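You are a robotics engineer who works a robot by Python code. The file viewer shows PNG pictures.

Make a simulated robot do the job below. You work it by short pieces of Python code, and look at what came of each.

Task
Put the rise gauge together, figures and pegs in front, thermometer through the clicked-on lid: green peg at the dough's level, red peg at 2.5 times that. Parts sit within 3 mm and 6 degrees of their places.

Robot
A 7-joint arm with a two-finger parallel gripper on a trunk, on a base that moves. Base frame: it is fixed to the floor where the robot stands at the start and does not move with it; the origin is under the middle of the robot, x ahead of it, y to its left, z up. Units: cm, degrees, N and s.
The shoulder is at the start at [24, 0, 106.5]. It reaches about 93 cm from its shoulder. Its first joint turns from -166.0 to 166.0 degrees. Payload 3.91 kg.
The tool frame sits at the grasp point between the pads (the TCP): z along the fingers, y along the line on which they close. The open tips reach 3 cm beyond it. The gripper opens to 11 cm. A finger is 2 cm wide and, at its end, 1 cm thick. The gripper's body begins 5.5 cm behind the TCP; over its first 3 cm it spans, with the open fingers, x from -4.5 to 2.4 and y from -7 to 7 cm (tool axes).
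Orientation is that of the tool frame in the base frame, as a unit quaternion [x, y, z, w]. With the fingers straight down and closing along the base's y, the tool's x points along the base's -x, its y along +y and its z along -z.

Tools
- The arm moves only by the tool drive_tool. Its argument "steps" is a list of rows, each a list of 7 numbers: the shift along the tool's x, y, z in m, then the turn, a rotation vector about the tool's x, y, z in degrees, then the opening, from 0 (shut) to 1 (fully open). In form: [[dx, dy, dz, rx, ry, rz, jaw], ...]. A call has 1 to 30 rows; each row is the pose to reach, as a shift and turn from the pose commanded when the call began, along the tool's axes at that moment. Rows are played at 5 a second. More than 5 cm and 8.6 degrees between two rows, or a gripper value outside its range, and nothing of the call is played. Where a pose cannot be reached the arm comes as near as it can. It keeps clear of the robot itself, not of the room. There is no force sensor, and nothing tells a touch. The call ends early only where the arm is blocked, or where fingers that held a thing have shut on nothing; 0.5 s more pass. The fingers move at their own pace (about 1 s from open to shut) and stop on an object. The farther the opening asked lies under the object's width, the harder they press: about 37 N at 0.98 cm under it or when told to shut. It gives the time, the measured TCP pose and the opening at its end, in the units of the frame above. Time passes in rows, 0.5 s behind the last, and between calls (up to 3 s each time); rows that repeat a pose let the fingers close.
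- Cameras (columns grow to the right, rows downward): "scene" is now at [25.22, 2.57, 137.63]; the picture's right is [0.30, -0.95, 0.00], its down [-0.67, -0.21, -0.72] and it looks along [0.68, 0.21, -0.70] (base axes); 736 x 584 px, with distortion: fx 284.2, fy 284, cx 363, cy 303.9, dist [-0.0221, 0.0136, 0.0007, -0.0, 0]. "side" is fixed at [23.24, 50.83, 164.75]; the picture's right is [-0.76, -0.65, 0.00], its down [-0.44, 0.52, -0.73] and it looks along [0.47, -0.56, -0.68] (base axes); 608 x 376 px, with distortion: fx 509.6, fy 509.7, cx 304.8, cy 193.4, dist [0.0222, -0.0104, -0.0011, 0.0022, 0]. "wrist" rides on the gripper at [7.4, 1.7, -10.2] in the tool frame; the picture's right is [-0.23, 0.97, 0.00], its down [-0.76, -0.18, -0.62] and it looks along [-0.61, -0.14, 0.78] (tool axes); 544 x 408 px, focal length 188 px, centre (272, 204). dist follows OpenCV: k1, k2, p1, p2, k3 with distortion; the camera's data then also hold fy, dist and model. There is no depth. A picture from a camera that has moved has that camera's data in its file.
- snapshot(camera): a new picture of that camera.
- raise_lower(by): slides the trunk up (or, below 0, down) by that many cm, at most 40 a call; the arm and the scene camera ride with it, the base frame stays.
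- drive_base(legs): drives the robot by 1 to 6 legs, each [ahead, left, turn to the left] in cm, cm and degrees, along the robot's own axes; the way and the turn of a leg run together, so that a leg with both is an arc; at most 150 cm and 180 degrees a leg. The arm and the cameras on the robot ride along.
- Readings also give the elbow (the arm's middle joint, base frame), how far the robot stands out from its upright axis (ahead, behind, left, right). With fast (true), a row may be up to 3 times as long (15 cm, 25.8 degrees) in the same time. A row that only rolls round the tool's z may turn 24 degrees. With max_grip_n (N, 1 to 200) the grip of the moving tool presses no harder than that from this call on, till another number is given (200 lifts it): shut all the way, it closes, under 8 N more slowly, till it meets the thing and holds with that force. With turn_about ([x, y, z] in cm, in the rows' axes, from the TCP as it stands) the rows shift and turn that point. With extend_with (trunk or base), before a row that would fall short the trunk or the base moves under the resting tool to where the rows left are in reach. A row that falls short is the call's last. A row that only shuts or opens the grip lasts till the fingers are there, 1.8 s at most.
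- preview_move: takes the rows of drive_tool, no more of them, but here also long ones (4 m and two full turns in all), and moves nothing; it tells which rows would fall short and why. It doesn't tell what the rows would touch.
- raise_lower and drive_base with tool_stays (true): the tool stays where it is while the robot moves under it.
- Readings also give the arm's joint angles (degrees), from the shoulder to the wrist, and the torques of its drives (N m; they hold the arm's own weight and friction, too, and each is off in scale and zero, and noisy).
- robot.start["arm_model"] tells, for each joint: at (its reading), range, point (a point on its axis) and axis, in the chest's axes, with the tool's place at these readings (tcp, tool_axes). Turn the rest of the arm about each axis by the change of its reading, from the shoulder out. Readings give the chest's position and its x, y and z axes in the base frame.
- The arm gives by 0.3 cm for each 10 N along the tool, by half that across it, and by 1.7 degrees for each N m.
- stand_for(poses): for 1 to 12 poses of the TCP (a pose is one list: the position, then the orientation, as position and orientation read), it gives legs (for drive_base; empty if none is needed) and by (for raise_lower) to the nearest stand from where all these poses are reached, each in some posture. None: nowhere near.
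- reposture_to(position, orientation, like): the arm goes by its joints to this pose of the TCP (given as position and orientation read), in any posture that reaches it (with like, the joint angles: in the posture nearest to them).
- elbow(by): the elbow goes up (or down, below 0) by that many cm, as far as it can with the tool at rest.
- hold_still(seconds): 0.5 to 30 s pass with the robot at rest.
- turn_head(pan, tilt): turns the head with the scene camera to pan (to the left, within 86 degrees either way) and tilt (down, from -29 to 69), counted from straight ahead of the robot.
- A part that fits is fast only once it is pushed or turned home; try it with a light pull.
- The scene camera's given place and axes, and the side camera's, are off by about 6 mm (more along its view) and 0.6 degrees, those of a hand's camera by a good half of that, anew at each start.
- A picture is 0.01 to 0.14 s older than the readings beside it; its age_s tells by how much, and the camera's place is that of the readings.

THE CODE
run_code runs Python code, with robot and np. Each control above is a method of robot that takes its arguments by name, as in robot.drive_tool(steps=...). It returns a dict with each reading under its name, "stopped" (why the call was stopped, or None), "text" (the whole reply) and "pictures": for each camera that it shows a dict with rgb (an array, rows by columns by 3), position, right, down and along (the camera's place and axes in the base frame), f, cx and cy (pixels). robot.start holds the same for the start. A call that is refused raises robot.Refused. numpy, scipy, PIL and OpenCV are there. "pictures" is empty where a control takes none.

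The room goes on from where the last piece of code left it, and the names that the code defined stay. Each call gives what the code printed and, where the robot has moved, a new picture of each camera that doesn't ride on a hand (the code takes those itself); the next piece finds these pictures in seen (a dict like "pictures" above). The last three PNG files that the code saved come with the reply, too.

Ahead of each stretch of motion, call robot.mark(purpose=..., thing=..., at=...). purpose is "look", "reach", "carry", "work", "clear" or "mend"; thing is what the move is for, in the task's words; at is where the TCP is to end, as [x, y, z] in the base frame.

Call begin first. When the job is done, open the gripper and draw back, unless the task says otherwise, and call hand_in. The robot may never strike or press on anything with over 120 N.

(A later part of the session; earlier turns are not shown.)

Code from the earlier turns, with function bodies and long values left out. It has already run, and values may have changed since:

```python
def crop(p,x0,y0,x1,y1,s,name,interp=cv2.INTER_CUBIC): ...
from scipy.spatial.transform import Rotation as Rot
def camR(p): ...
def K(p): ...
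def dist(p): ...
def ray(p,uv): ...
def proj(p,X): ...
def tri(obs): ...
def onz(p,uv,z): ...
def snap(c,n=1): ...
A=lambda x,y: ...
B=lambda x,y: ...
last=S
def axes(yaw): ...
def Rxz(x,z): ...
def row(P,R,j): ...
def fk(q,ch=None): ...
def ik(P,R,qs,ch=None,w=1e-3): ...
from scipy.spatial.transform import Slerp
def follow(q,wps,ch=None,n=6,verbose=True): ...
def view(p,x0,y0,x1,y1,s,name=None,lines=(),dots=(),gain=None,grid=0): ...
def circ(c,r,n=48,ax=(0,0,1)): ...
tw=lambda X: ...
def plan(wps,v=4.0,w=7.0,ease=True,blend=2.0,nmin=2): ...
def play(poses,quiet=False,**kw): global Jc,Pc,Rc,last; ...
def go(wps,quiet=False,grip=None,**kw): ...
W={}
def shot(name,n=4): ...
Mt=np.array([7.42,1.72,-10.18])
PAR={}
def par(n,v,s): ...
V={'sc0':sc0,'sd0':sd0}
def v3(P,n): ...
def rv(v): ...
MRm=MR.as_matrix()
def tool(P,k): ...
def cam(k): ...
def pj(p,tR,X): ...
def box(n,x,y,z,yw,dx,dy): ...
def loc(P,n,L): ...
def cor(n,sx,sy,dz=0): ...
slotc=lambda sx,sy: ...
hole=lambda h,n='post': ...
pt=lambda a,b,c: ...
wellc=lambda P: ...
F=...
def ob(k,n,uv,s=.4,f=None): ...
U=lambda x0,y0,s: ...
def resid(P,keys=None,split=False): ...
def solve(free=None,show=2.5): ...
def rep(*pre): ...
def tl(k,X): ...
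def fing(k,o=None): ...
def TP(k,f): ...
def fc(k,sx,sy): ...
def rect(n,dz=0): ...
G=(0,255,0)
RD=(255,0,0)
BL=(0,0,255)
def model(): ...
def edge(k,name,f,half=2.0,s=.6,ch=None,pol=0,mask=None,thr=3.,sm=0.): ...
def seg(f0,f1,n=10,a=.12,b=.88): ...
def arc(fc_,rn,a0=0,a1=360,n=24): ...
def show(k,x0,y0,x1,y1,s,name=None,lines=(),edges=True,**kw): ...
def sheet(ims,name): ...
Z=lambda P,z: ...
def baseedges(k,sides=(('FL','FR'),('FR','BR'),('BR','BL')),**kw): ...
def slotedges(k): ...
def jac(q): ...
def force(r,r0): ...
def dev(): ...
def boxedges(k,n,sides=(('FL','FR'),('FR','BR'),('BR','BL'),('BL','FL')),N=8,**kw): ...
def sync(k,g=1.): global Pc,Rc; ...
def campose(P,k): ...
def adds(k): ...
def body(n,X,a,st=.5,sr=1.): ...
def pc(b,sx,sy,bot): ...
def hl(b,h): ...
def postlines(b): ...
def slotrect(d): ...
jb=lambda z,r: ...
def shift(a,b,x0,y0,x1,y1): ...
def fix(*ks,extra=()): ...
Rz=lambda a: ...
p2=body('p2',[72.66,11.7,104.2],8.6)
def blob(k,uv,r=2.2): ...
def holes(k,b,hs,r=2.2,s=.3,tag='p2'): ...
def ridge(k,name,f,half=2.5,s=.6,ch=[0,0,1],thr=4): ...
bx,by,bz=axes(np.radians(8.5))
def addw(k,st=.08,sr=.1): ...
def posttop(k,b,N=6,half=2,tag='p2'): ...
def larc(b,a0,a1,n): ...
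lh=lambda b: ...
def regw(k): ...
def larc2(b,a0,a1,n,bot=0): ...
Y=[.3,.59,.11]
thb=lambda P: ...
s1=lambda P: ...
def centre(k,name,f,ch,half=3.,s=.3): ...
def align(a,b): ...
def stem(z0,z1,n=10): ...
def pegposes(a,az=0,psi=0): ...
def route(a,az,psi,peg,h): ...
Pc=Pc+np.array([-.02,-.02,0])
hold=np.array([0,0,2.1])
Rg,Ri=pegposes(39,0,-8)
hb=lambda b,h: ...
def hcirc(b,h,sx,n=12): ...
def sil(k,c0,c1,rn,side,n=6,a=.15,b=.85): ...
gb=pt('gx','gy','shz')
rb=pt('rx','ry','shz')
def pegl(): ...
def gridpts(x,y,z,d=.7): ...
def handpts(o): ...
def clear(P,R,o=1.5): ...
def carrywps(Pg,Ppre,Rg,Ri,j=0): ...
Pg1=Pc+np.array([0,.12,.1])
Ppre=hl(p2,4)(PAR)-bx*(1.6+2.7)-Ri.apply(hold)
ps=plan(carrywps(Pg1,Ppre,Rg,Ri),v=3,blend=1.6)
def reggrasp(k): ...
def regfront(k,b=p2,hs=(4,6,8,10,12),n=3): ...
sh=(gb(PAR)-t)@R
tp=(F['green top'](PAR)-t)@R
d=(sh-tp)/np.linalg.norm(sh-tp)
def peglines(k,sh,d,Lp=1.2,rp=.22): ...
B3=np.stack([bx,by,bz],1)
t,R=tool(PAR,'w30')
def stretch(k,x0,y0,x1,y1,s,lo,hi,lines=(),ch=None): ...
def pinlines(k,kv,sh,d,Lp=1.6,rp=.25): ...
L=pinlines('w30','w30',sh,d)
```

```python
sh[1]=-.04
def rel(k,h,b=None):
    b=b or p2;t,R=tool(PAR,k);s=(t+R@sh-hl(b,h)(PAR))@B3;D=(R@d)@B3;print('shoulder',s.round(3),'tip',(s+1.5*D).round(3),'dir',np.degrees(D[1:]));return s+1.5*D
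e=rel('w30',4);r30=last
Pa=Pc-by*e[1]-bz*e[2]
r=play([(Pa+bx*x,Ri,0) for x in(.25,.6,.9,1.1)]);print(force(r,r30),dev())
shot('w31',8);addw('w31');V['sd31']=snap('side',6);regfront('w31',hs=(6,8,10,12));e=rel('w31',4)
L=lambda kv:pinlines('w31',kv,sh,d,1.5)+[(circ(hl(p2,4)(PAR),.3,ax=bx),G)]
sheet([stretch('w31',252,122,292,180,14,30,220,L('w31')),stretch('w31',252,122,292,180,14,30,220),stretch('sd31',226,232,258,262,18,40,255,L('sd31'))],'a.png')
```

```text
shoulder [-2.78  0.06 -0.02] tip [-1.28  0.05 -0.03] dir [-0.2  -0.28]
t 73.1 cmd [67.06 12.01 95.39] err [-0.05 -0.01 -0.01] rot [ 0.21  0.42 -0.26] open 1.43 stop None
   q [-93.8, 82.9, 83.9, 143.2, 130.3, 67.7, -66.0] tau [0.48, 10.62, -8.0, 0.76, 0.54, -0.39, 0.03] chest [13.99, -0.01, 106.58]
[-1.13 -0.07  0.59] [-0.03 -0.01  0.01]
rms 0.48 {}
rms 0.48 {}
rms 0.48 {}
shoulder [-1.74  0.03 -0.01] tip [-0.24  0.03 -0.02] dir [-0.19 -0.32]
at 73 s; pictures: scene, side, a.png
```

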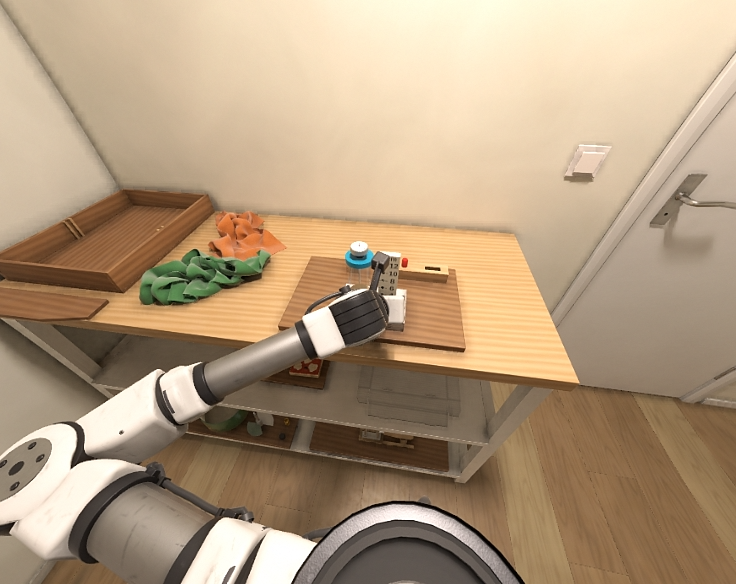

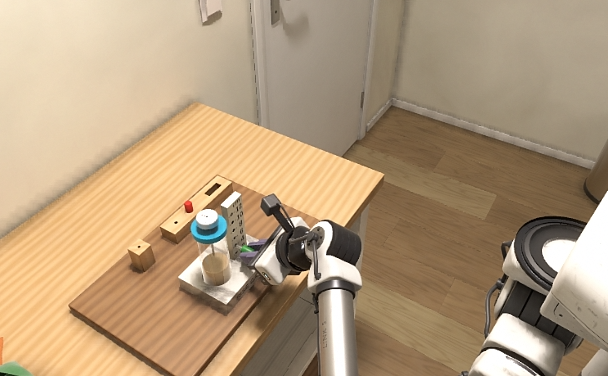

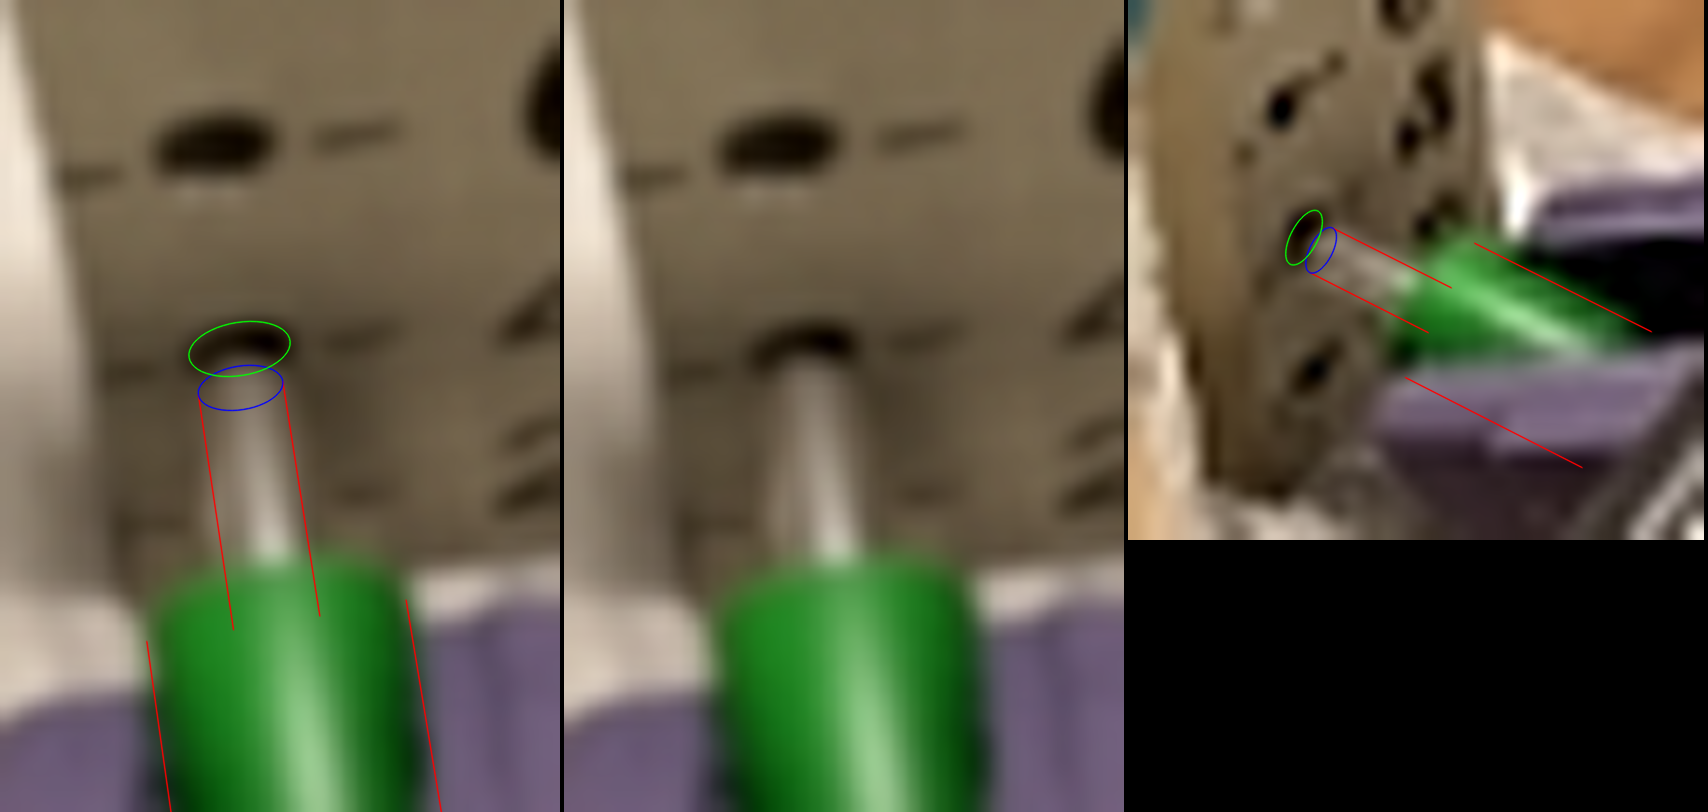

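```python
Pa=Pc-by*.025+bz*.015;r31=last
r=play([(Pa+bx*x,Ri,0) for x in(.1,.25,.42,.58)]);print(force(r,r31),dev())
shot('w32',6);addw('w32');V['sd32']=snap('side',6);regfront('w32',hs=(6,8,10));e=rel('w32',4)
def moved(a,b): print('post top',shift(V[a],V[b],217,188,244,212),'base',shift(V[a],V[b],175,262,232,312))
moved('sd31','sd32');print('peg in hand',shift(W['w31'],W['w32'],264,166,282,196))
L=lambda kv:pinlines('w32',kv,sh,d,1.5)+[(circ(hl(p2,4)(PAR),.3,ax=bx),G)]
sheet([stretch('w32',252,122,292,180,12,30,220),stretch('sd32',226,232,258,262,18,40,255,L('sd32'))],'a.png')
```

```text
t 74.2 cmd [67.63 12.07 95.4 ] err [ 0.01  0.08 -0.01] rot [ 0.3   0.53 -0.22] open 1.43 stop None
   q [-93.0, 82.9, 83.9, 142.2, 130.3, 67.6, -65.8] tau [0.06, 10.3, -7.8, 0.88, 0.63, -0.53, 0.09] chest [13.99, -0.01, 106.58]
[ 0.53 -0.19  0.01] [0.02 0.07 0.04]
rms 0.48 {}
rms 0.48 {}
rms 0.48 {}
shoulder [-1.12  0.04 -0.01] tip [ 0.38  0.03 -0.01] dir [-0.18 -0.34]
post top [ 0.02 -0.03] base [ 0. -0.]
peg in hand [0.01 0.04]
at 74 s; pictures: scene, side, a.png
```

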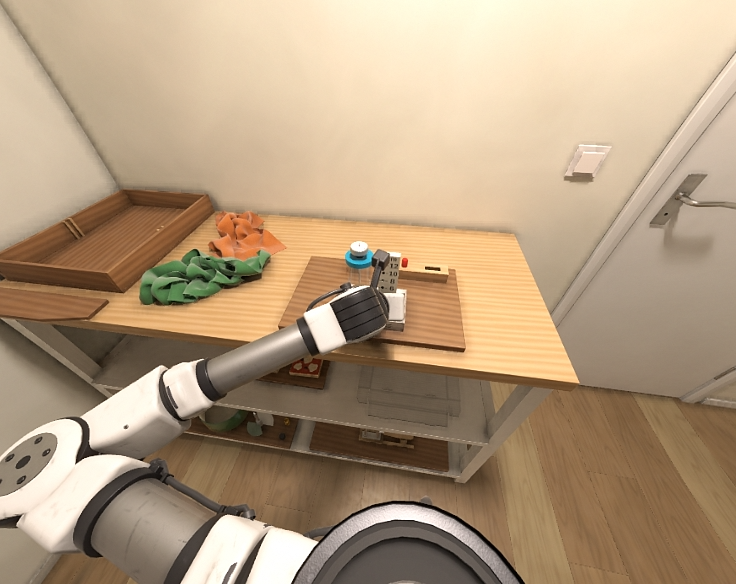

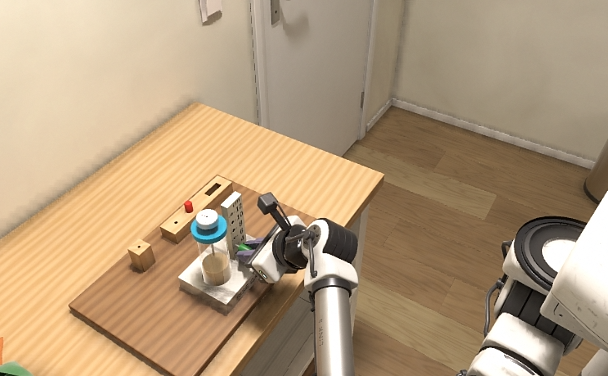

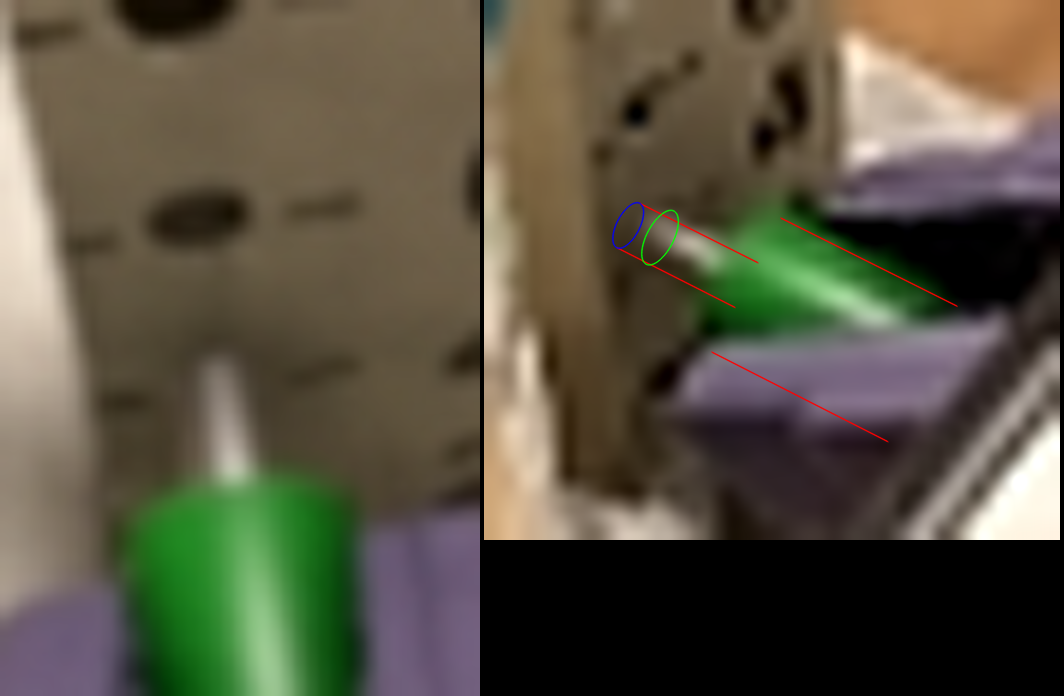

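```python
Pa=Pc-by*.02;r32=last
robot.mark(purpose='work',thing='green peg',at=(Pa+bx*1.2).tolist())
r=play([(Pa+bx*x,Ri,0) for x in(.2,.5,.8,1.0,1.15,1.25)]);print(force(r,r32),dev())
shot('w33',6);addw('w33');V['sd33']=snap('side',6)
moved('sd31','sd33');print('peg in hand',shift(W['w31'],W['w33'],264,166,282,196))
L=postlines(p2)+[(rect('base'),G)]+[(hcirc(p2,h,-1)(PAR),RD) for h in range(2,12,2)]
sheet([show('w33',200,40,370,240,4,lines=L),show('sd33',205,185,275,285,8,lines=postlines(p2))],'a.png')
```

```text
t 75.6 cmd [68.87 12.24 95.4 ] err [-0.06 -0.06  0.07] rot [ 0.3   0.53 -0.22] open 1.43 stop None
   q [-91.3, 82.9, 83.8, 140.1, 130.3, 67.4, -65.4] tau [0.18, 10.55, -8.31, 0.95, 0.61, -0.6, 0.1] chest [13.99, -0.01, 106.58]
[-0.56 -0.19  0.96] [-0.   -0.08  0.07]
post top [-2.   -0.85] base [-0.02 -0.  ]
peg in hand [0.05 0.22]
at 76 s; pictures: scene, side, a.png
```

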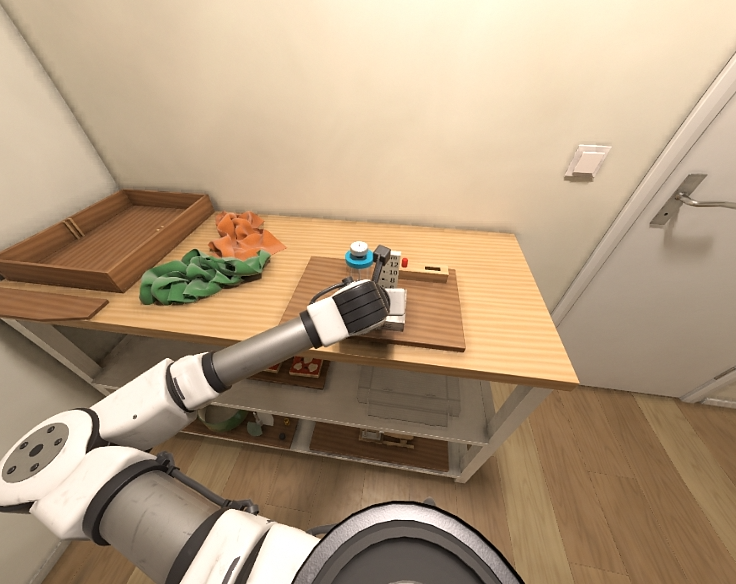

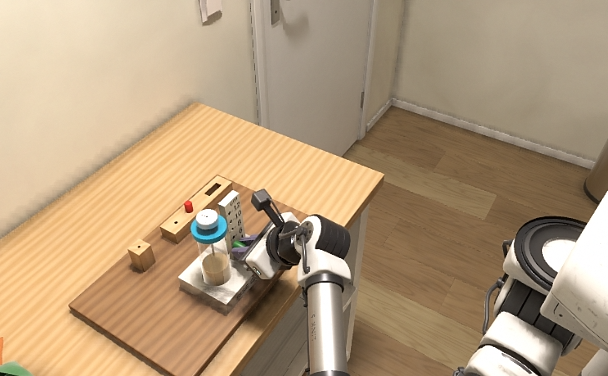

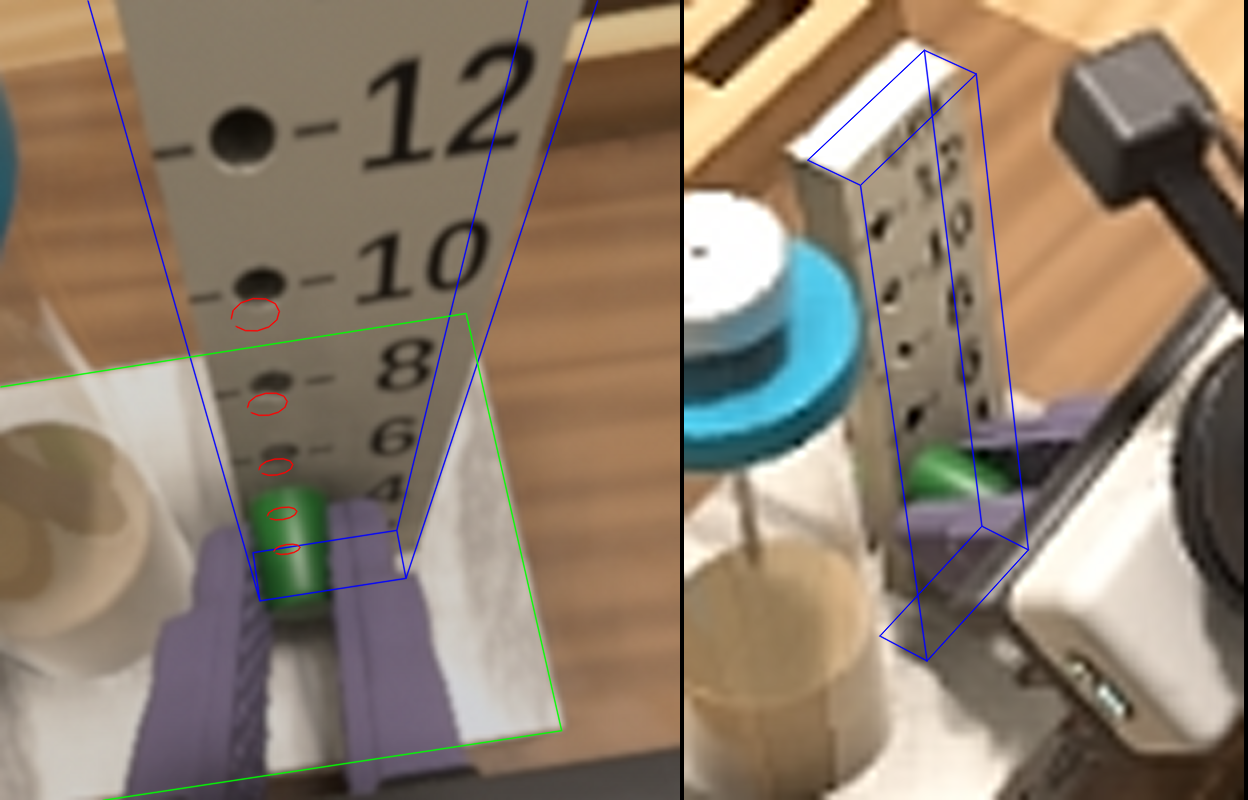

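```python
def fitpost(k,ks,name,tilt,hs=(6,8,10,12),top=True):
    b=body(name,v3(PAR,'p2t')+bx*np.radians(tilt)*15.9,8.5,.4,1.5);par(name+'r1',tilt,1.5)
    for it in range(3):
        hf=3 if it==0 else 1.5
        for h in hs: edge(k,f'hc{h}',hcirc(b,h,-1),half=hf if h>6 else 1.5,ch=Y)
        edge(k,'e baseFR',seg(F['base FR'],F['base BR'],10,.1,.8),half=hf);edge(k,'e baseFL',seg(F['base FL'],F['base FR'],6,.03,.33),half=hf);edge(k,'e baseBL',seg(F['base FL'],F['base BL'],6,.05,.35),half=hf)
        for s_ in(-1,1): edge(k,f'pe{s_}',seg(pc(b,-1,s_,0),pc(b,-1,s_,1),12,.12,.7),half=hf,ch=[1,0,0])
        if top: posttop(ks,b,4,1.5)
        fix(k,extra=[name])
    rep(name);return b
p3=fitpost('w33','sd33','p3',1.6);rel('w33',4,p3);print('foot',(p3(lambda P:[0,0,-15.9])(PAR)-F['slot'](PAR))@B3,'mouth',(p3(lambda P:[0,0,-13.7])(PAR)-F['slot'](PAR))@B3)
print('before: foot',(p2(lambda P:[0,0,-15.9])(PAR)-F['slot'](PAR))@B3)
show('w33',200,40,370,240,4,'a.png',lines=postlines(p3)+[(hcirc(p3,h,-1)(PAR),RD) for h in range(2,14,2)]);
```

```text
rms 0.49 {}
rms 0.48 {}
rms 0.48 {}
p3t0 73.25±0.05; p3r0 -0.07±0.15; p3t1 11.67±0.03; p3r1 1.96±0.28; p3t2 104.32±0.05; p3r2 8.59±0.73
shoulder [-0.07 -0.01  0.02] tip [ 1.44 -0.02  0.01] dir [-0.19 -0.34]
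foot [ 0.02 -0.02 -2.28] mouth [ 0.1  -0.02 -0.09]
before: foot [ 0.04 -0.01 -2.26]
at 76 s; pictures: a.png
```

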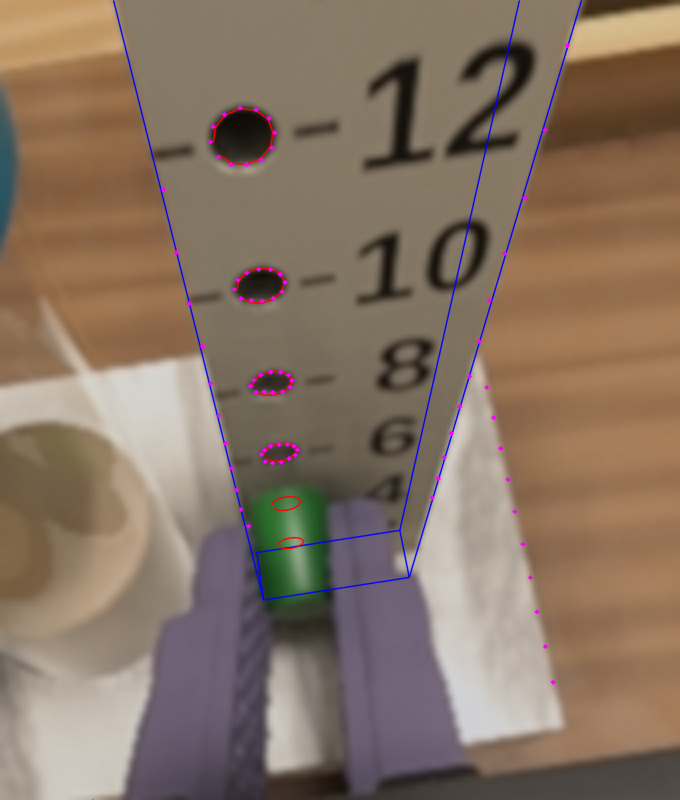

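```python
r=play([(Pa+bx*x,Ri,0) for x in(1.33,1.42)]);print(force(r,r32),dev())
shot('w34',6);addw('w34');V['sd34']=snap('side',6)
moved('sd33','sd34');print('peg in hand',shift(W['w33'],W['w34'],264,166,282,196))
p4=fitpost('w34','sd34','p4',3.0);rel('w34',4,p4)
show('w34',200,40,370,240,4,'a.png',lines=postlines(p4)+[(hcirc(p4,h,-1)(PAR),RD) for h in range(2,14,2)]);
```

```text
t 76.2 cmd [69.04 12.26 95.4 ] err [-0.21 -0.09  0.08] rot [ 0.29  0.64 -0.22] open 1.43 stop None
   q [-91.2, 83.0, 83.7, 140.0, 130.1, 67.5, -65.5] tau [1.3, 11.05, -9.15, -0.24, 1.13, -1.24, 0.06] chest [13.96, -0.01, 106.59]
[ 5.42 -0.83  1.56] [-0.15 -0.06  0.1 ]
post top [-0.12 -0.11] base [ 0.   -0.02]
peg in hand [0.01 0.05]
rms 0.53 {('w34', 'hc12'): 4.0, ('w34', 'pe-1'): 2.6}
rms 0.48 {}
rms 0.48 {}
p4t0 73.27±0.05; p4r0 -0.03±0.15; p4t1 11.67±0.03; p4r1 2.01±0.28; p4t2 104.34±0.05; p4r2 8.61±0.73
shoulder [-0.06 -0.01  0.01] tip [ 1.44 -0.02 -0.01] dir [-0.08 -0.5 ]
at 76 s; pictures: scene, side, a.png
```

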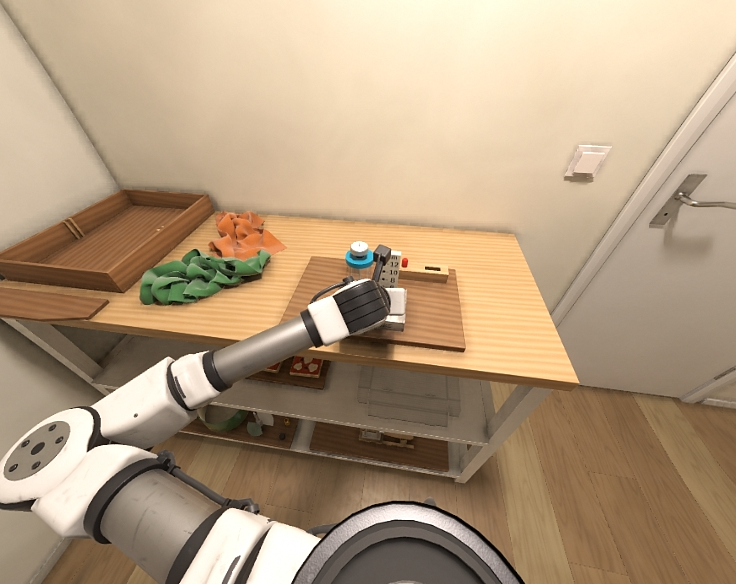

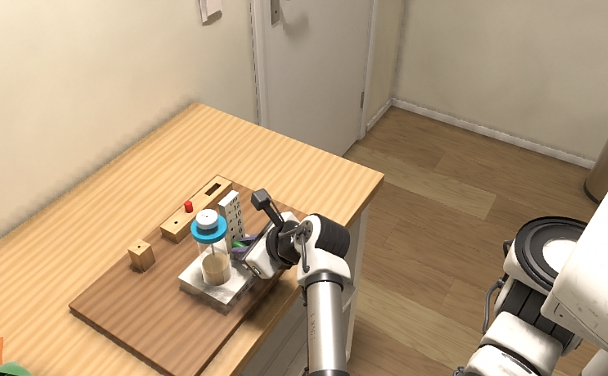

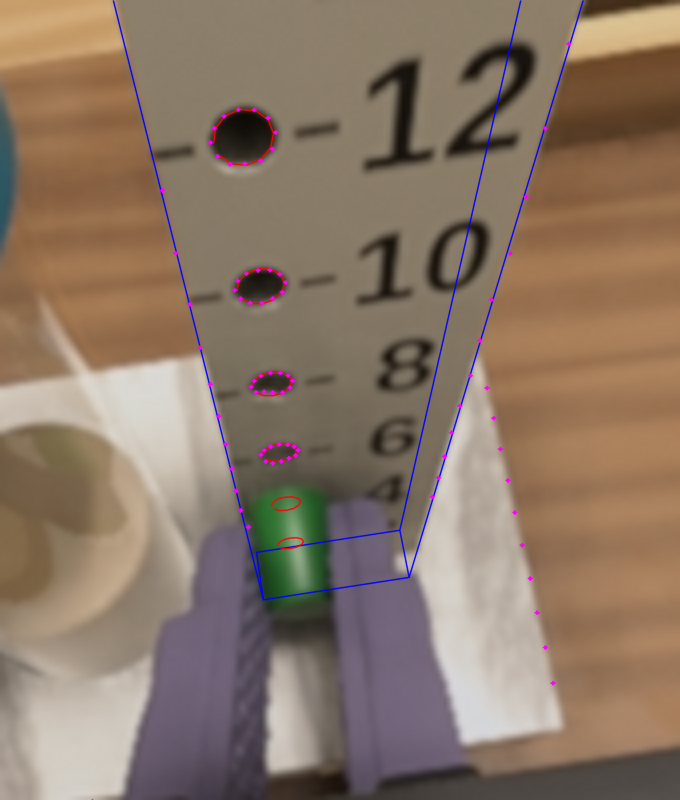

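```python
print(clear(Pa+bx*1.1,Ri,2.6))
Pb=Pa+bx*(1.1-2.6)+bz*.8
robot.mark(purpose='clear',thing='green peg',at=Pb.tolist())
r=play([(Pa+bx*x,Ri,0) for x in(1.28,1.18,1.11)]+[(Pa+bx*1.11,Ri,.24)]+[(Pa+bx*1.11+(Pb-Pa-bx*1.11)*s,Ri,.24) for s in(.15,.45,.8,1)])
shot('w35',6);addw('w35');V['sd35']=snap('side',6);V['sc35']=snap('scene',4)
moved('sd31','sd35')
p5=fitpost('w35','sd35','p5',0)
def seated(b,h):
    s=hl(b,h)(PAR);D=hb(b,h)(PAR)-s;D/=np.linalg.norm(D);return [(circ(s,.75,ax=D),RD),(circ(s-2.2*D,.75,ax=D),RD)]
sheet([show('w35',220,40,340,220,5,lines=seated(p5,4)),show('sd35',205,185,275,285,9,lines=seated(p5,4))],'a.png')
```

```text
('fing-jar', 0.04)
t 78.5 cmd [66.15 11.83 96.2 ] err [-0.11  0.09 -0.09] rot [ 0.4  -0.08 -0.28] open 2.62 stop None
   q [-94.8, 83.6, 82.6, 144.8, 129.2, 68.1, -66.5] tau [0.08, 9.84, -7.76, 0.57, 0.59, -0.41, 0.1] chest [13.92, 0.09, 106.46]
post top [0.09 0.04] base [-0.   -0.04]
rms 0.48 {}
rms 0.48 {}
rms 0.48 {}
p5t0 72.68±0.06; p5r0 0.07±0.16; p5t1 11.61±0.03; p5r1 -0.29±0.30; p5t2 104.30±0.05; p5r2 8.70±0.86
at 79 s; pictures: scene, side, a.png
```

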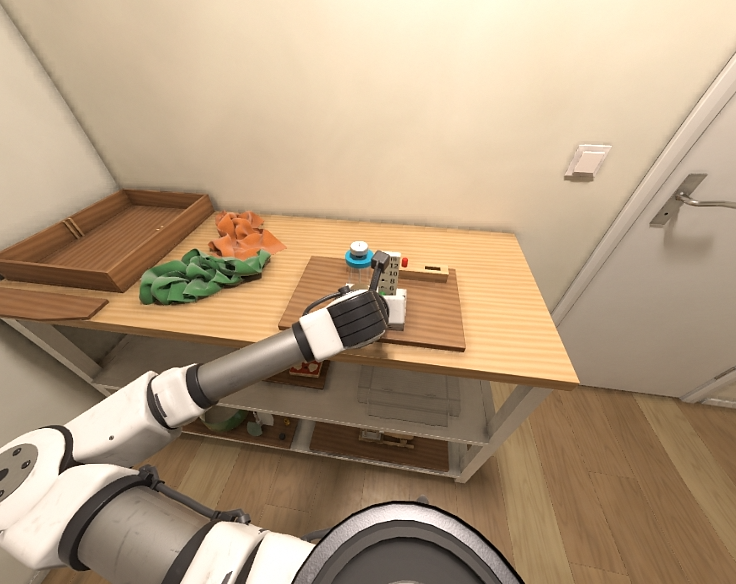

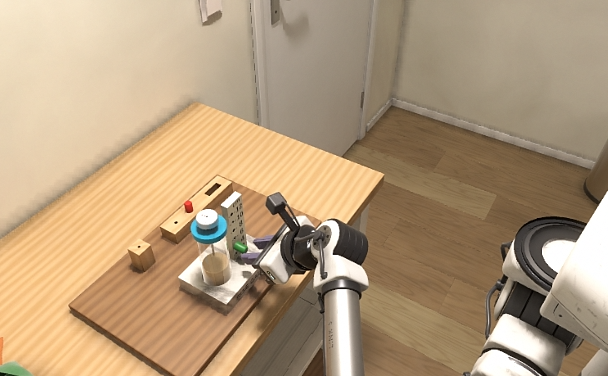

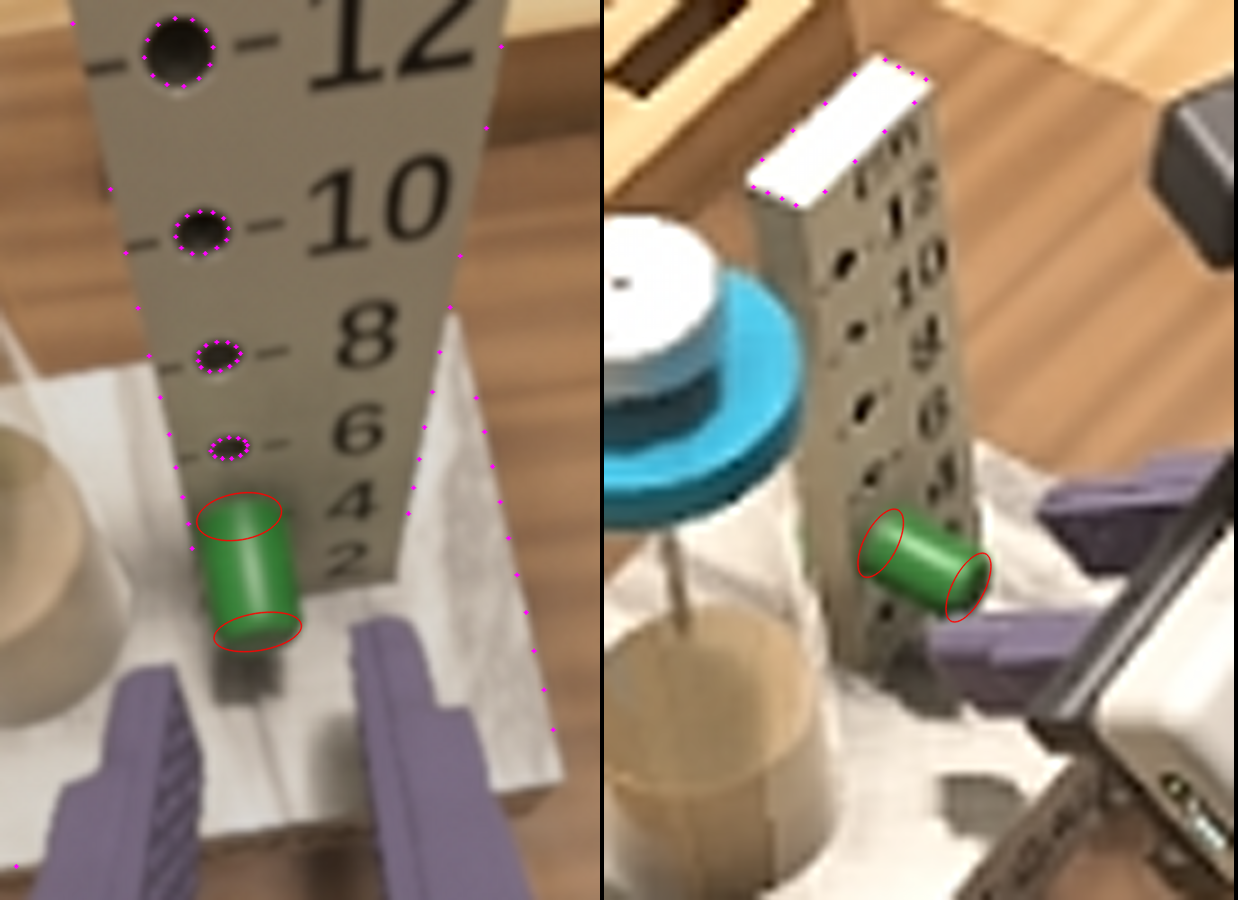

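```python
print('lid',shift(V['sd31'],V['sd35'],188,206,222,246))
_clear=clear
def clear(P,R,o=1.5):
    c=_clear(P,R,o);X=P+R.apply(np.vstack(list(handpts(o).values())));L=(X-hl(p2,4)(PAR))@B3
    g=float(np.hypot(np.clip(np.hypot(L[:,1],L[:,2])-.75,0,None),np.clip(-2.2-L[:,0],0,None)).min());return c if c[1]<g else('green',round(g,2))
Pr=Pg1+Z(F['red top'](PAR)-F['green top'](PAR),0)+np.array([.05,0,.03])
sl=Slerp([0,1],Rot.concatenate([Rg,Ri]))
wps=[(Pc+[0,0,3]-by*1.5,Ri,.24,2),([66.5,4.5,102.5],sl(.82),.25),([74,1,104.5],sl(.45),.27),([84.5,4,103],sl(.1),.27),(Pr+[0,0,4],Rg,.27),(Pr,Rg,.27,1.3)]
ps=plan(wps,v=3,blend=1.6);print(len(ps),[clear(P,R,j*11) for P,R,j in ps]);pv=robot.preview_move(steps=[row(*a) for a in ps[:30]])['text'];print(pv)
assert pv.startswith('every') and min(clear(P,R,j*11)[1] for P,R,j in ps[:-2])>.6
robot.mark(purpose='reach',thing='red peg',at=Pr.tolist())
play(ps);shot('w36',6);addw('w36');V['sd36']=snap('side',6)
def reggrasp(k):
    for it in range(3):
        hf=4 if it==0 else 1.5
        for a_,b_ in(('FR','BR'),('BR','BL')): edge(k,'e base'+a_,seg(F['base '+a_],F['base '+b_],10),half=hf)
        edge(k,'e rackFL',seg(F['rack FL'],F['rack FR'],10,.55,.95),half=hf);edge(k,'e rackBL',seg(F['rack BL'],F['rack BR'],10,.5,.9),half=hf,thr=2)
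        for h in(2,6,8,10): edge(k,f'hc{h}',hcirc(p2,h,1),half=2)
        fix(k)
reggrasp('w36');t,R=tool(PAR,'w36');print(t-Pc,v3(PAR,'w36_t'),'shoulder in tool',(rb(PAR)-t)@R,'corner z',tl('w36',[.95,0,3])[2]-PAR['shz'])
sheet([show('w36',180,40,544,290,3,lines=pegl()[:2],gain=.7),show('w36',250,145,300,205,10,lines=pegl()[:2],gain=.6)],'a.png')
```

```text
lid [-0.03 -0.03]
26 [('green', 0.99), ('green', 1.66), ('green', 2.56), ('fing-post', 2.99), ('fing-post', 3.2), ('fing-post', 3.68), ('fing-post', 3.8), ('fing-post', 3.5), ('fing-post', 3.58), ('fing-post', 3.58), ('fing-post', 4.11), ('fing-post', 4.89), ('fing-post', 5.59), ('fing-post', 6.4), ('fing-post', 7.06), ('fing-post', 7.37), ('fing-post', 7.5), ('fing-post', 8.0), ('body-post', 8.55), ('green', 7.52), ('green', 5.13), ('green', 3.29), ('green', 2.49), ('fing-rack', 1.6), ('fing-rack', 0.75), ('fing-rack', 0.33)]
every row is in reach
t 84.1 cmd [88.26  9.16 93.97] err [-0.1  -0.03 -0.09] rot [ 0.04 -0.1  -0.19] open 2.91 stop None
   q [-24.2, 103.7, 109.5, 58.5, 98.6, 105.6, 53.3] tau [0.02, 21.14, -6.5, -2.17, 0.47, 0.47, 0.11] chest [14.05, 0.03, 106.67]
rms 0.48 {}
rms 0.48 {}
rms 0.48 {}
[-0.06 -0.07 -0.09] [ 0.04 -0.01 -0.02] shoulder in tool [ 0.97 -0.02  3.27] corner z 0.22429326428067498
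at 84 s; pictures: scene, side, a.png
```

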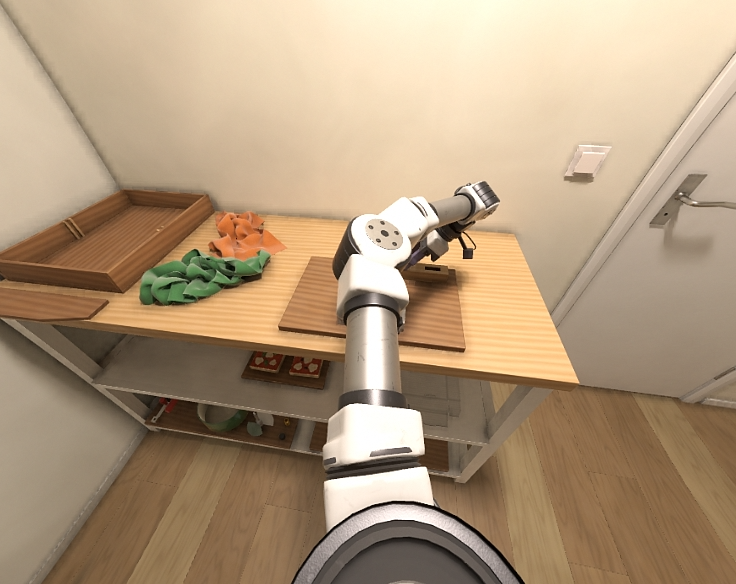

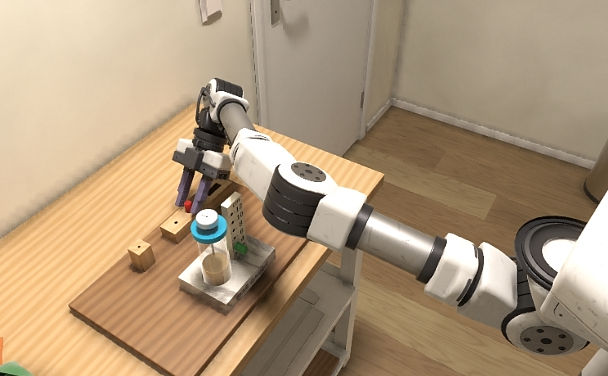

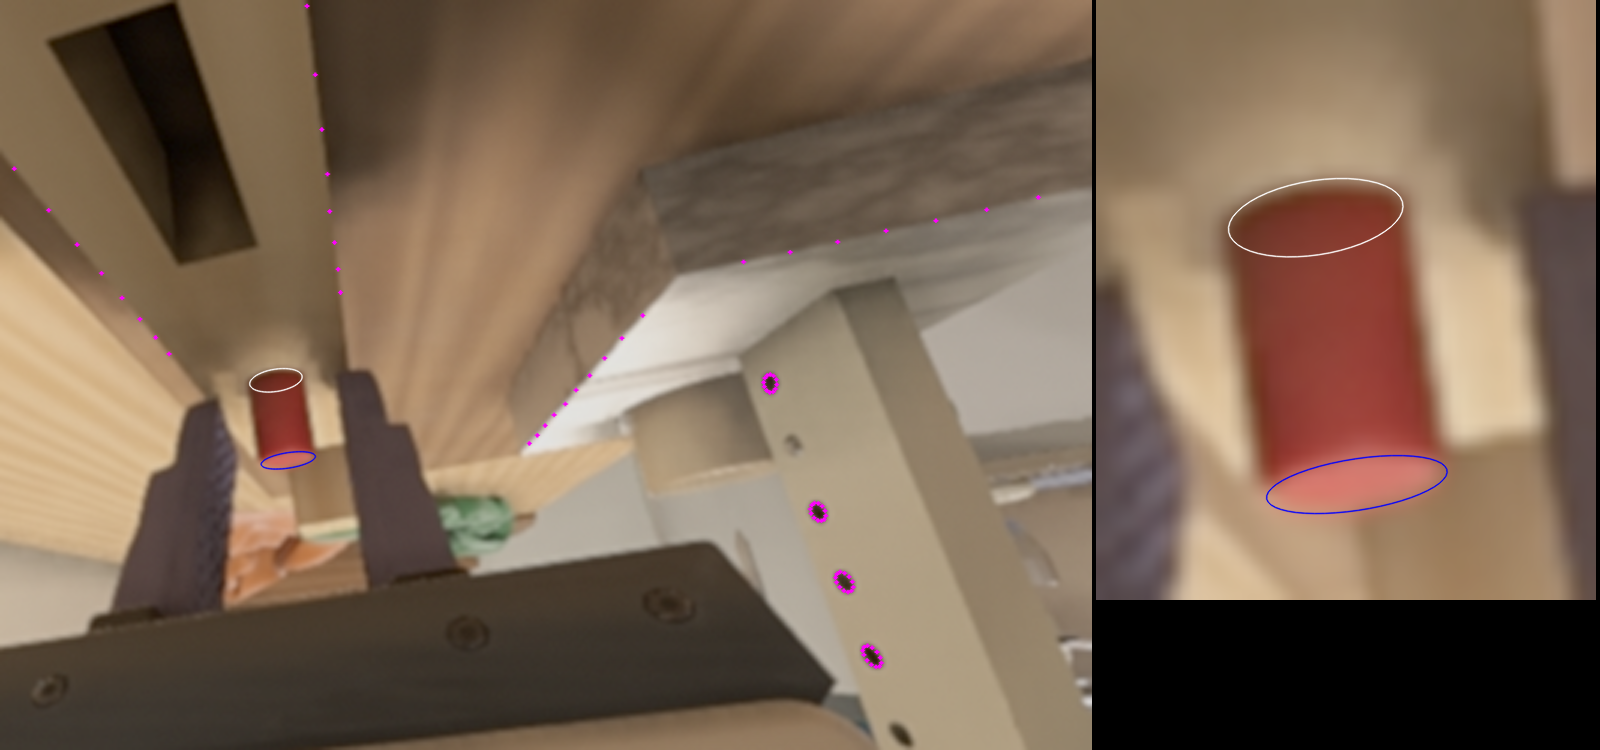

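```python
Pr1=Pc+np.array([0,-.08,.07])
play([(Pr1,Rg,.2),(Pr1,Rg,0.)],max_grip_n=35)
shot('w37',6);addw('w37');reggrasp('w37');t,R=tool(PAR,'w37');sh=(rb(PAR)-t)@R;tp=(F['red top'](PAR)-t)@R;print(sh,tp);sh[1]=tp[1]=-.04;d=(sh-tp)/np.linalg.norm(sh-tp)
assert 1.1<last['opening']<1.7
Ppre=hl(p2,10)(PAR)-bx*2.2-Ri.apply(sh)
wps=[(Pr1+[0,0,4],Rg,0,1.3),([83.5,4,103],sl(.12),0),([74,1,105.5],sl(.45),0),([66.5,4,105],sl(.82),0),(Ppre-by*2-bx*.9+[0,0,.8],Ri,0),(Ppre-bx*.4,Ri,0,1.2),(Ppre,Ri,0,.8)]
ps=plan(wps,v=3,blend=1.6);print(len(ps),[clear(P,R) for P,R,j in ps]);pv=robot.preview_move(steps=[row(*a) for a in ps[:30]])['text'];print(pv)
assert pv.startswith('every') and min(clear(P,R)[1] for P,R,j in ps[2:])>1
robot.mark(purpose='carry',thing='red peg',at=(Ppre+bx*2.2).tolist())
play(ps);shot('w38',10);addw('w38');V['sd38']=snap('side',6)
def regfront(k,b=p2,hs=(4,6,8,10,12),n=3,h0=3):
    for it in range(n):
        hf=h0 if it==0 else 1.5
        for h in hs: edge(k,f'hc{h}',hcirc(b,h,-1),half=min(hf,2),ch=Y)
        edge(k,'e baseFR',seg(F['base FR'],F['base BR'],10,.15,.7),half=hf);edge(k,'e baseBL',seg(F['base FL'],F['base BL'],6,.05,.3),half=hf);edge(k,'e baseFL',seg(F['base FL'],F['base FR'],6,.03,.25),half=hf)
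        for s_ in(-1,1): edge(k,f'pe{s_}',seg(pc(b,-1,s_,0),pc(b,-1,s_,1),12,.02,.3),half=hf,ch=[1,0,0])
        posttop(k,b,8,hf)
        fix(k)
regfront('w38',hs=(12,),h0=4);print(v3(PAR,'w38_t'),v3(PAR,'w38_r'));e=rel('w38',10)
L=lambda kv:pinlines('w38',kv,sh,d,1.55)+peglines('w38',sh,d)[:2]+[(circ(hl(p2,10)(PAR),.3,ax=bx),G)]
show('w38',170,10,400,240,4,'b.png',lines=postlines(p2)+[(rect('base'),G)])
sheet([stretch('w38',250,125,295,200,11,30,220,L('w38')),stretch('w38',250,125,295,200,11,30,220),stretch('sd38',222,205,258,240,16,40,255,L('sd38'))],'a.png')
```

```text
t 84.7 cmd [88.26  9.08 94.04] err [-0.03 -0.09 -0.  ] rot [ 0.01 -0.13 -0.12] open 1.42 stop None
   q [-24.3, 103.9, 109.4, 58.7, 98.5, 105.7, 53.2] tau [-0.15, 20.37, -6.36, -1.89, 0.41, 0.6, 0.07] chest [14.05, 0.03, 106.67]
rms 0.48 {}
rms 0.48 {}
rms 0.48 {}
[ 0.97 -0.08  3.45] [-0.44 -0.09  1.72]
26 [('fing-rack', 0.83), ('fing-rack', 1.69), ('green', 2.6), ('green', 3.44), ('green', 5.24), ('body-post', 7.17), ('body-post', 8.31), ('fing-post', 7.75), ('fing-post', 7.27), ('fing-post', 7.12), ('fing-post', 6.71), ('fing-post', 6.24), ('fing-post', 5.84), ('fing-post', 5.25), ('fing-post', 4.65), ('fing-post', 4.47), ('fing-post', 4.61), ('fing-post', 4.69), ('fing-post', 4.74), ('fing-post', 4.17), ('fing-post', 3.5), ('fing-post', 3.43), ('fing-post', 3.3), ('fing-jar', 2.43), ('fing-jar', 1.85), ('fing-jar', 1.65)]
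every row is in reach
t 90.2 cmd [ 66.4   11.94 101.47] err [-0.18  0.05  0.02] rot [ 0.21  0.25 -0.5 ] open 1.41 stop None
   q [-94.0, 89.8, 73.8, 142.6, 118.2, 68.3, -66.2] tau [0.18, 10.64, -7.55, -0.67, 0.71, -0.39, 0.04] chest [14.01, -0.05, 106.52]
rms 0.5 {}
rms 0.48 {}
rms 0.48 {}
[ 0.04 -0.01  0.1 ] [-0.06  0.1   0.04]
shoulder [-2.3   0.03  0.04] tip [-0.8   0.02  0.04] dir [-0.38 -0.25]
at 90 s; pictures: scene, side, b.png, a.png
```

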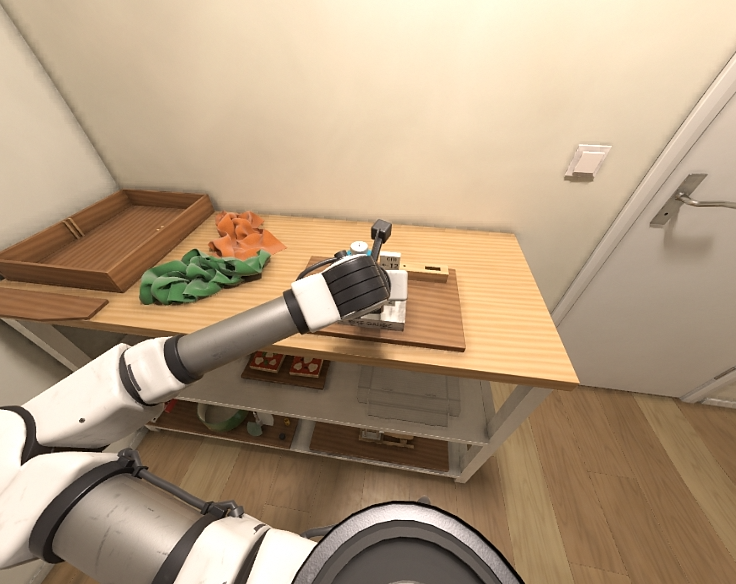

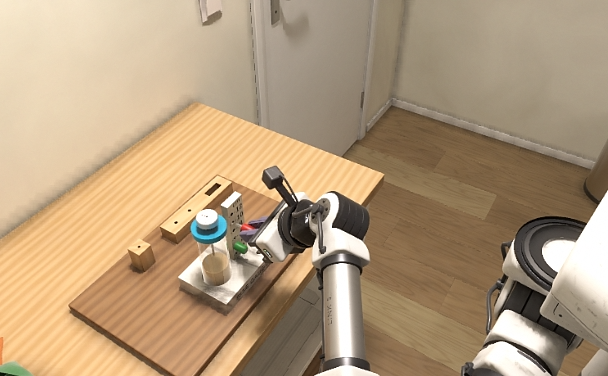

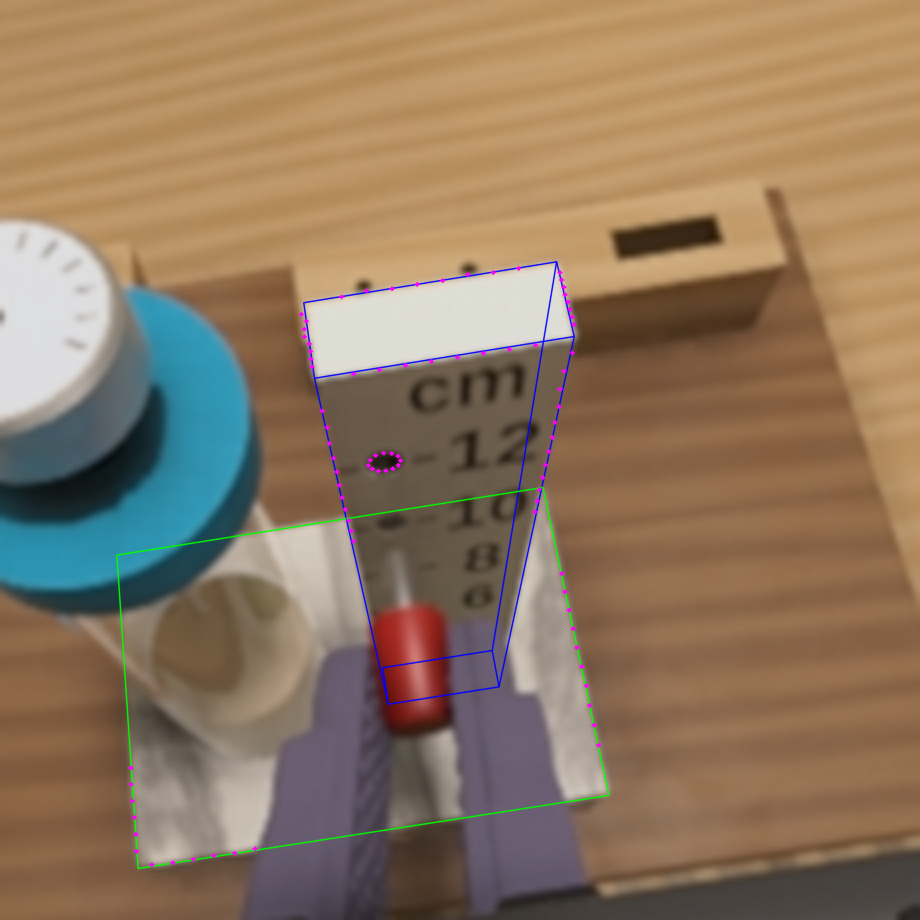

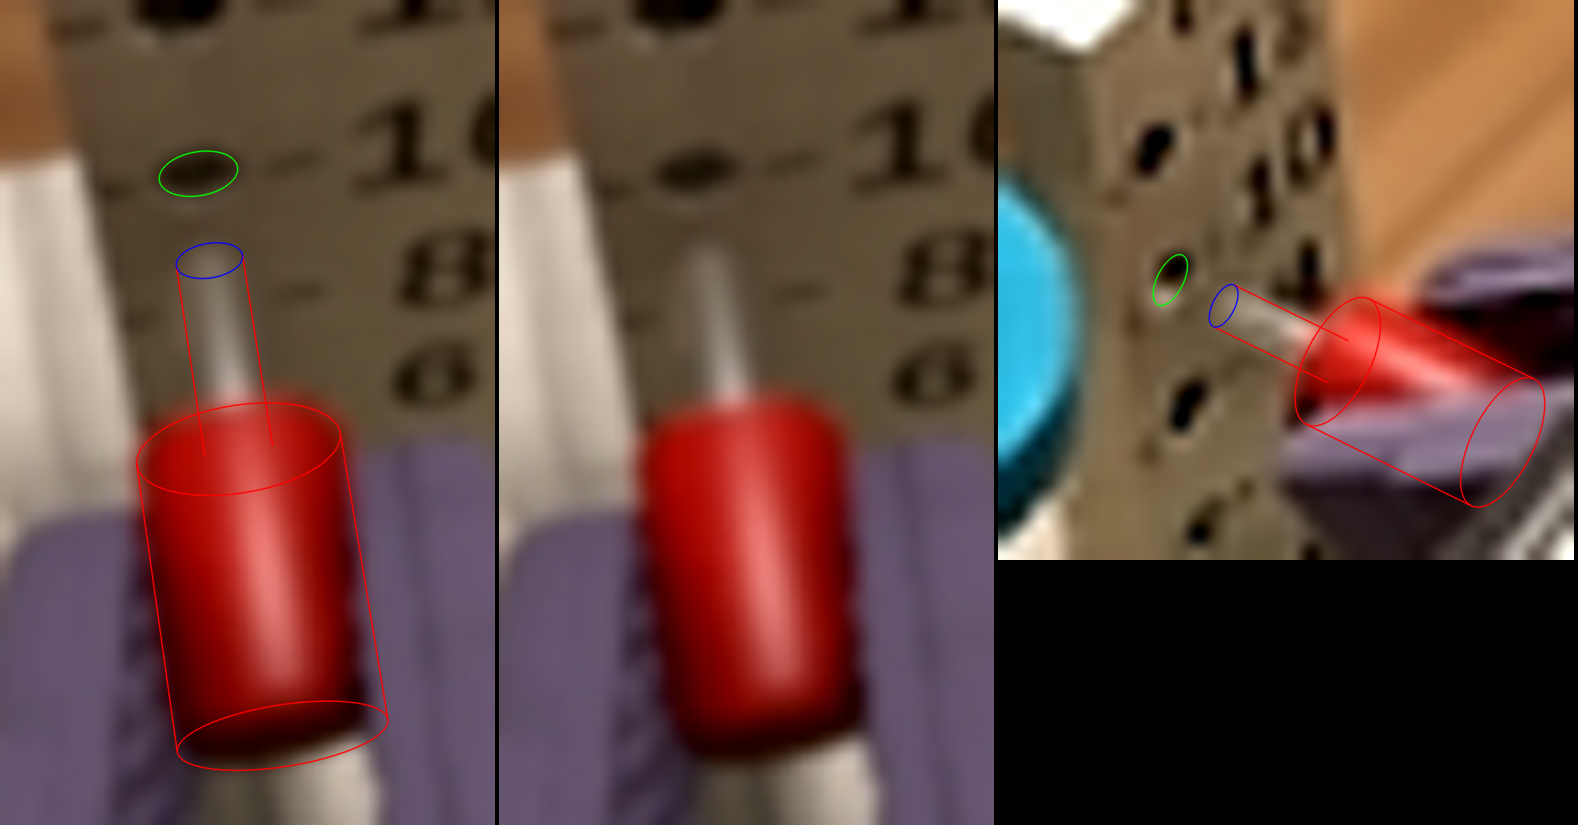

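```python
Pa=Pc-by*.03-bz*.035;r38=last
r=play([(Pa+bx*x,Ri,0) for x in(.15,.4,.65,.85,1.02,1.2)]);print(force(r,r38),dev())
shot('w39',6);addw('w39');V['sd39']=snap('side',6);regfront('w39',hs=(12,),h0=4);e=rel('w39',10)
moved('sd38','sd39');print('peg in hand',shift(W['w38'],W['w39'],264,166,282,192))
L=lambda kv:pinlines('w39',kv,sh,d,1.55)+[(circ(hl(p2,10)(PAR),.3,ax=bx),G)]
sheet([show('w39',220,60,340,220,5,lines=postlines(p2)),stretch('sd39',222,205,258,240,16,40,255,L('sd39'))],'a.png')
```

```text
t 91.8 cmd [ 67.59  12.09 101.43] err [0.07 0.05 0.15] rot [ 0.26  0.26 -0.35] open 1.41 stop None
   q [-92.2, 90.0, 74.4, 140.6, 118.8, 68.1, -65.9] tau [0.19, 11.03, -7.86, -0.51, 0.69, -0.46, 0.03] chest [14.0, -0.05, 106.52]
[-0.75 -0.26  0.83] [0.04 0.02 0.11]
rms 0.5 {('w39', 'hc12'): 3.3}
rms 0.48 {}
rms 0.48 {}
shoulder [-1.12 -0.02  0.02] tip [ 0.38 -0.03  0.01] dir [-0.36 -0.17]
post top [-0.26 -0.16] base [-0.  0.]
peg in hand [0.03 0.24]
at 92 s; pictures: scene, side, a.png
```

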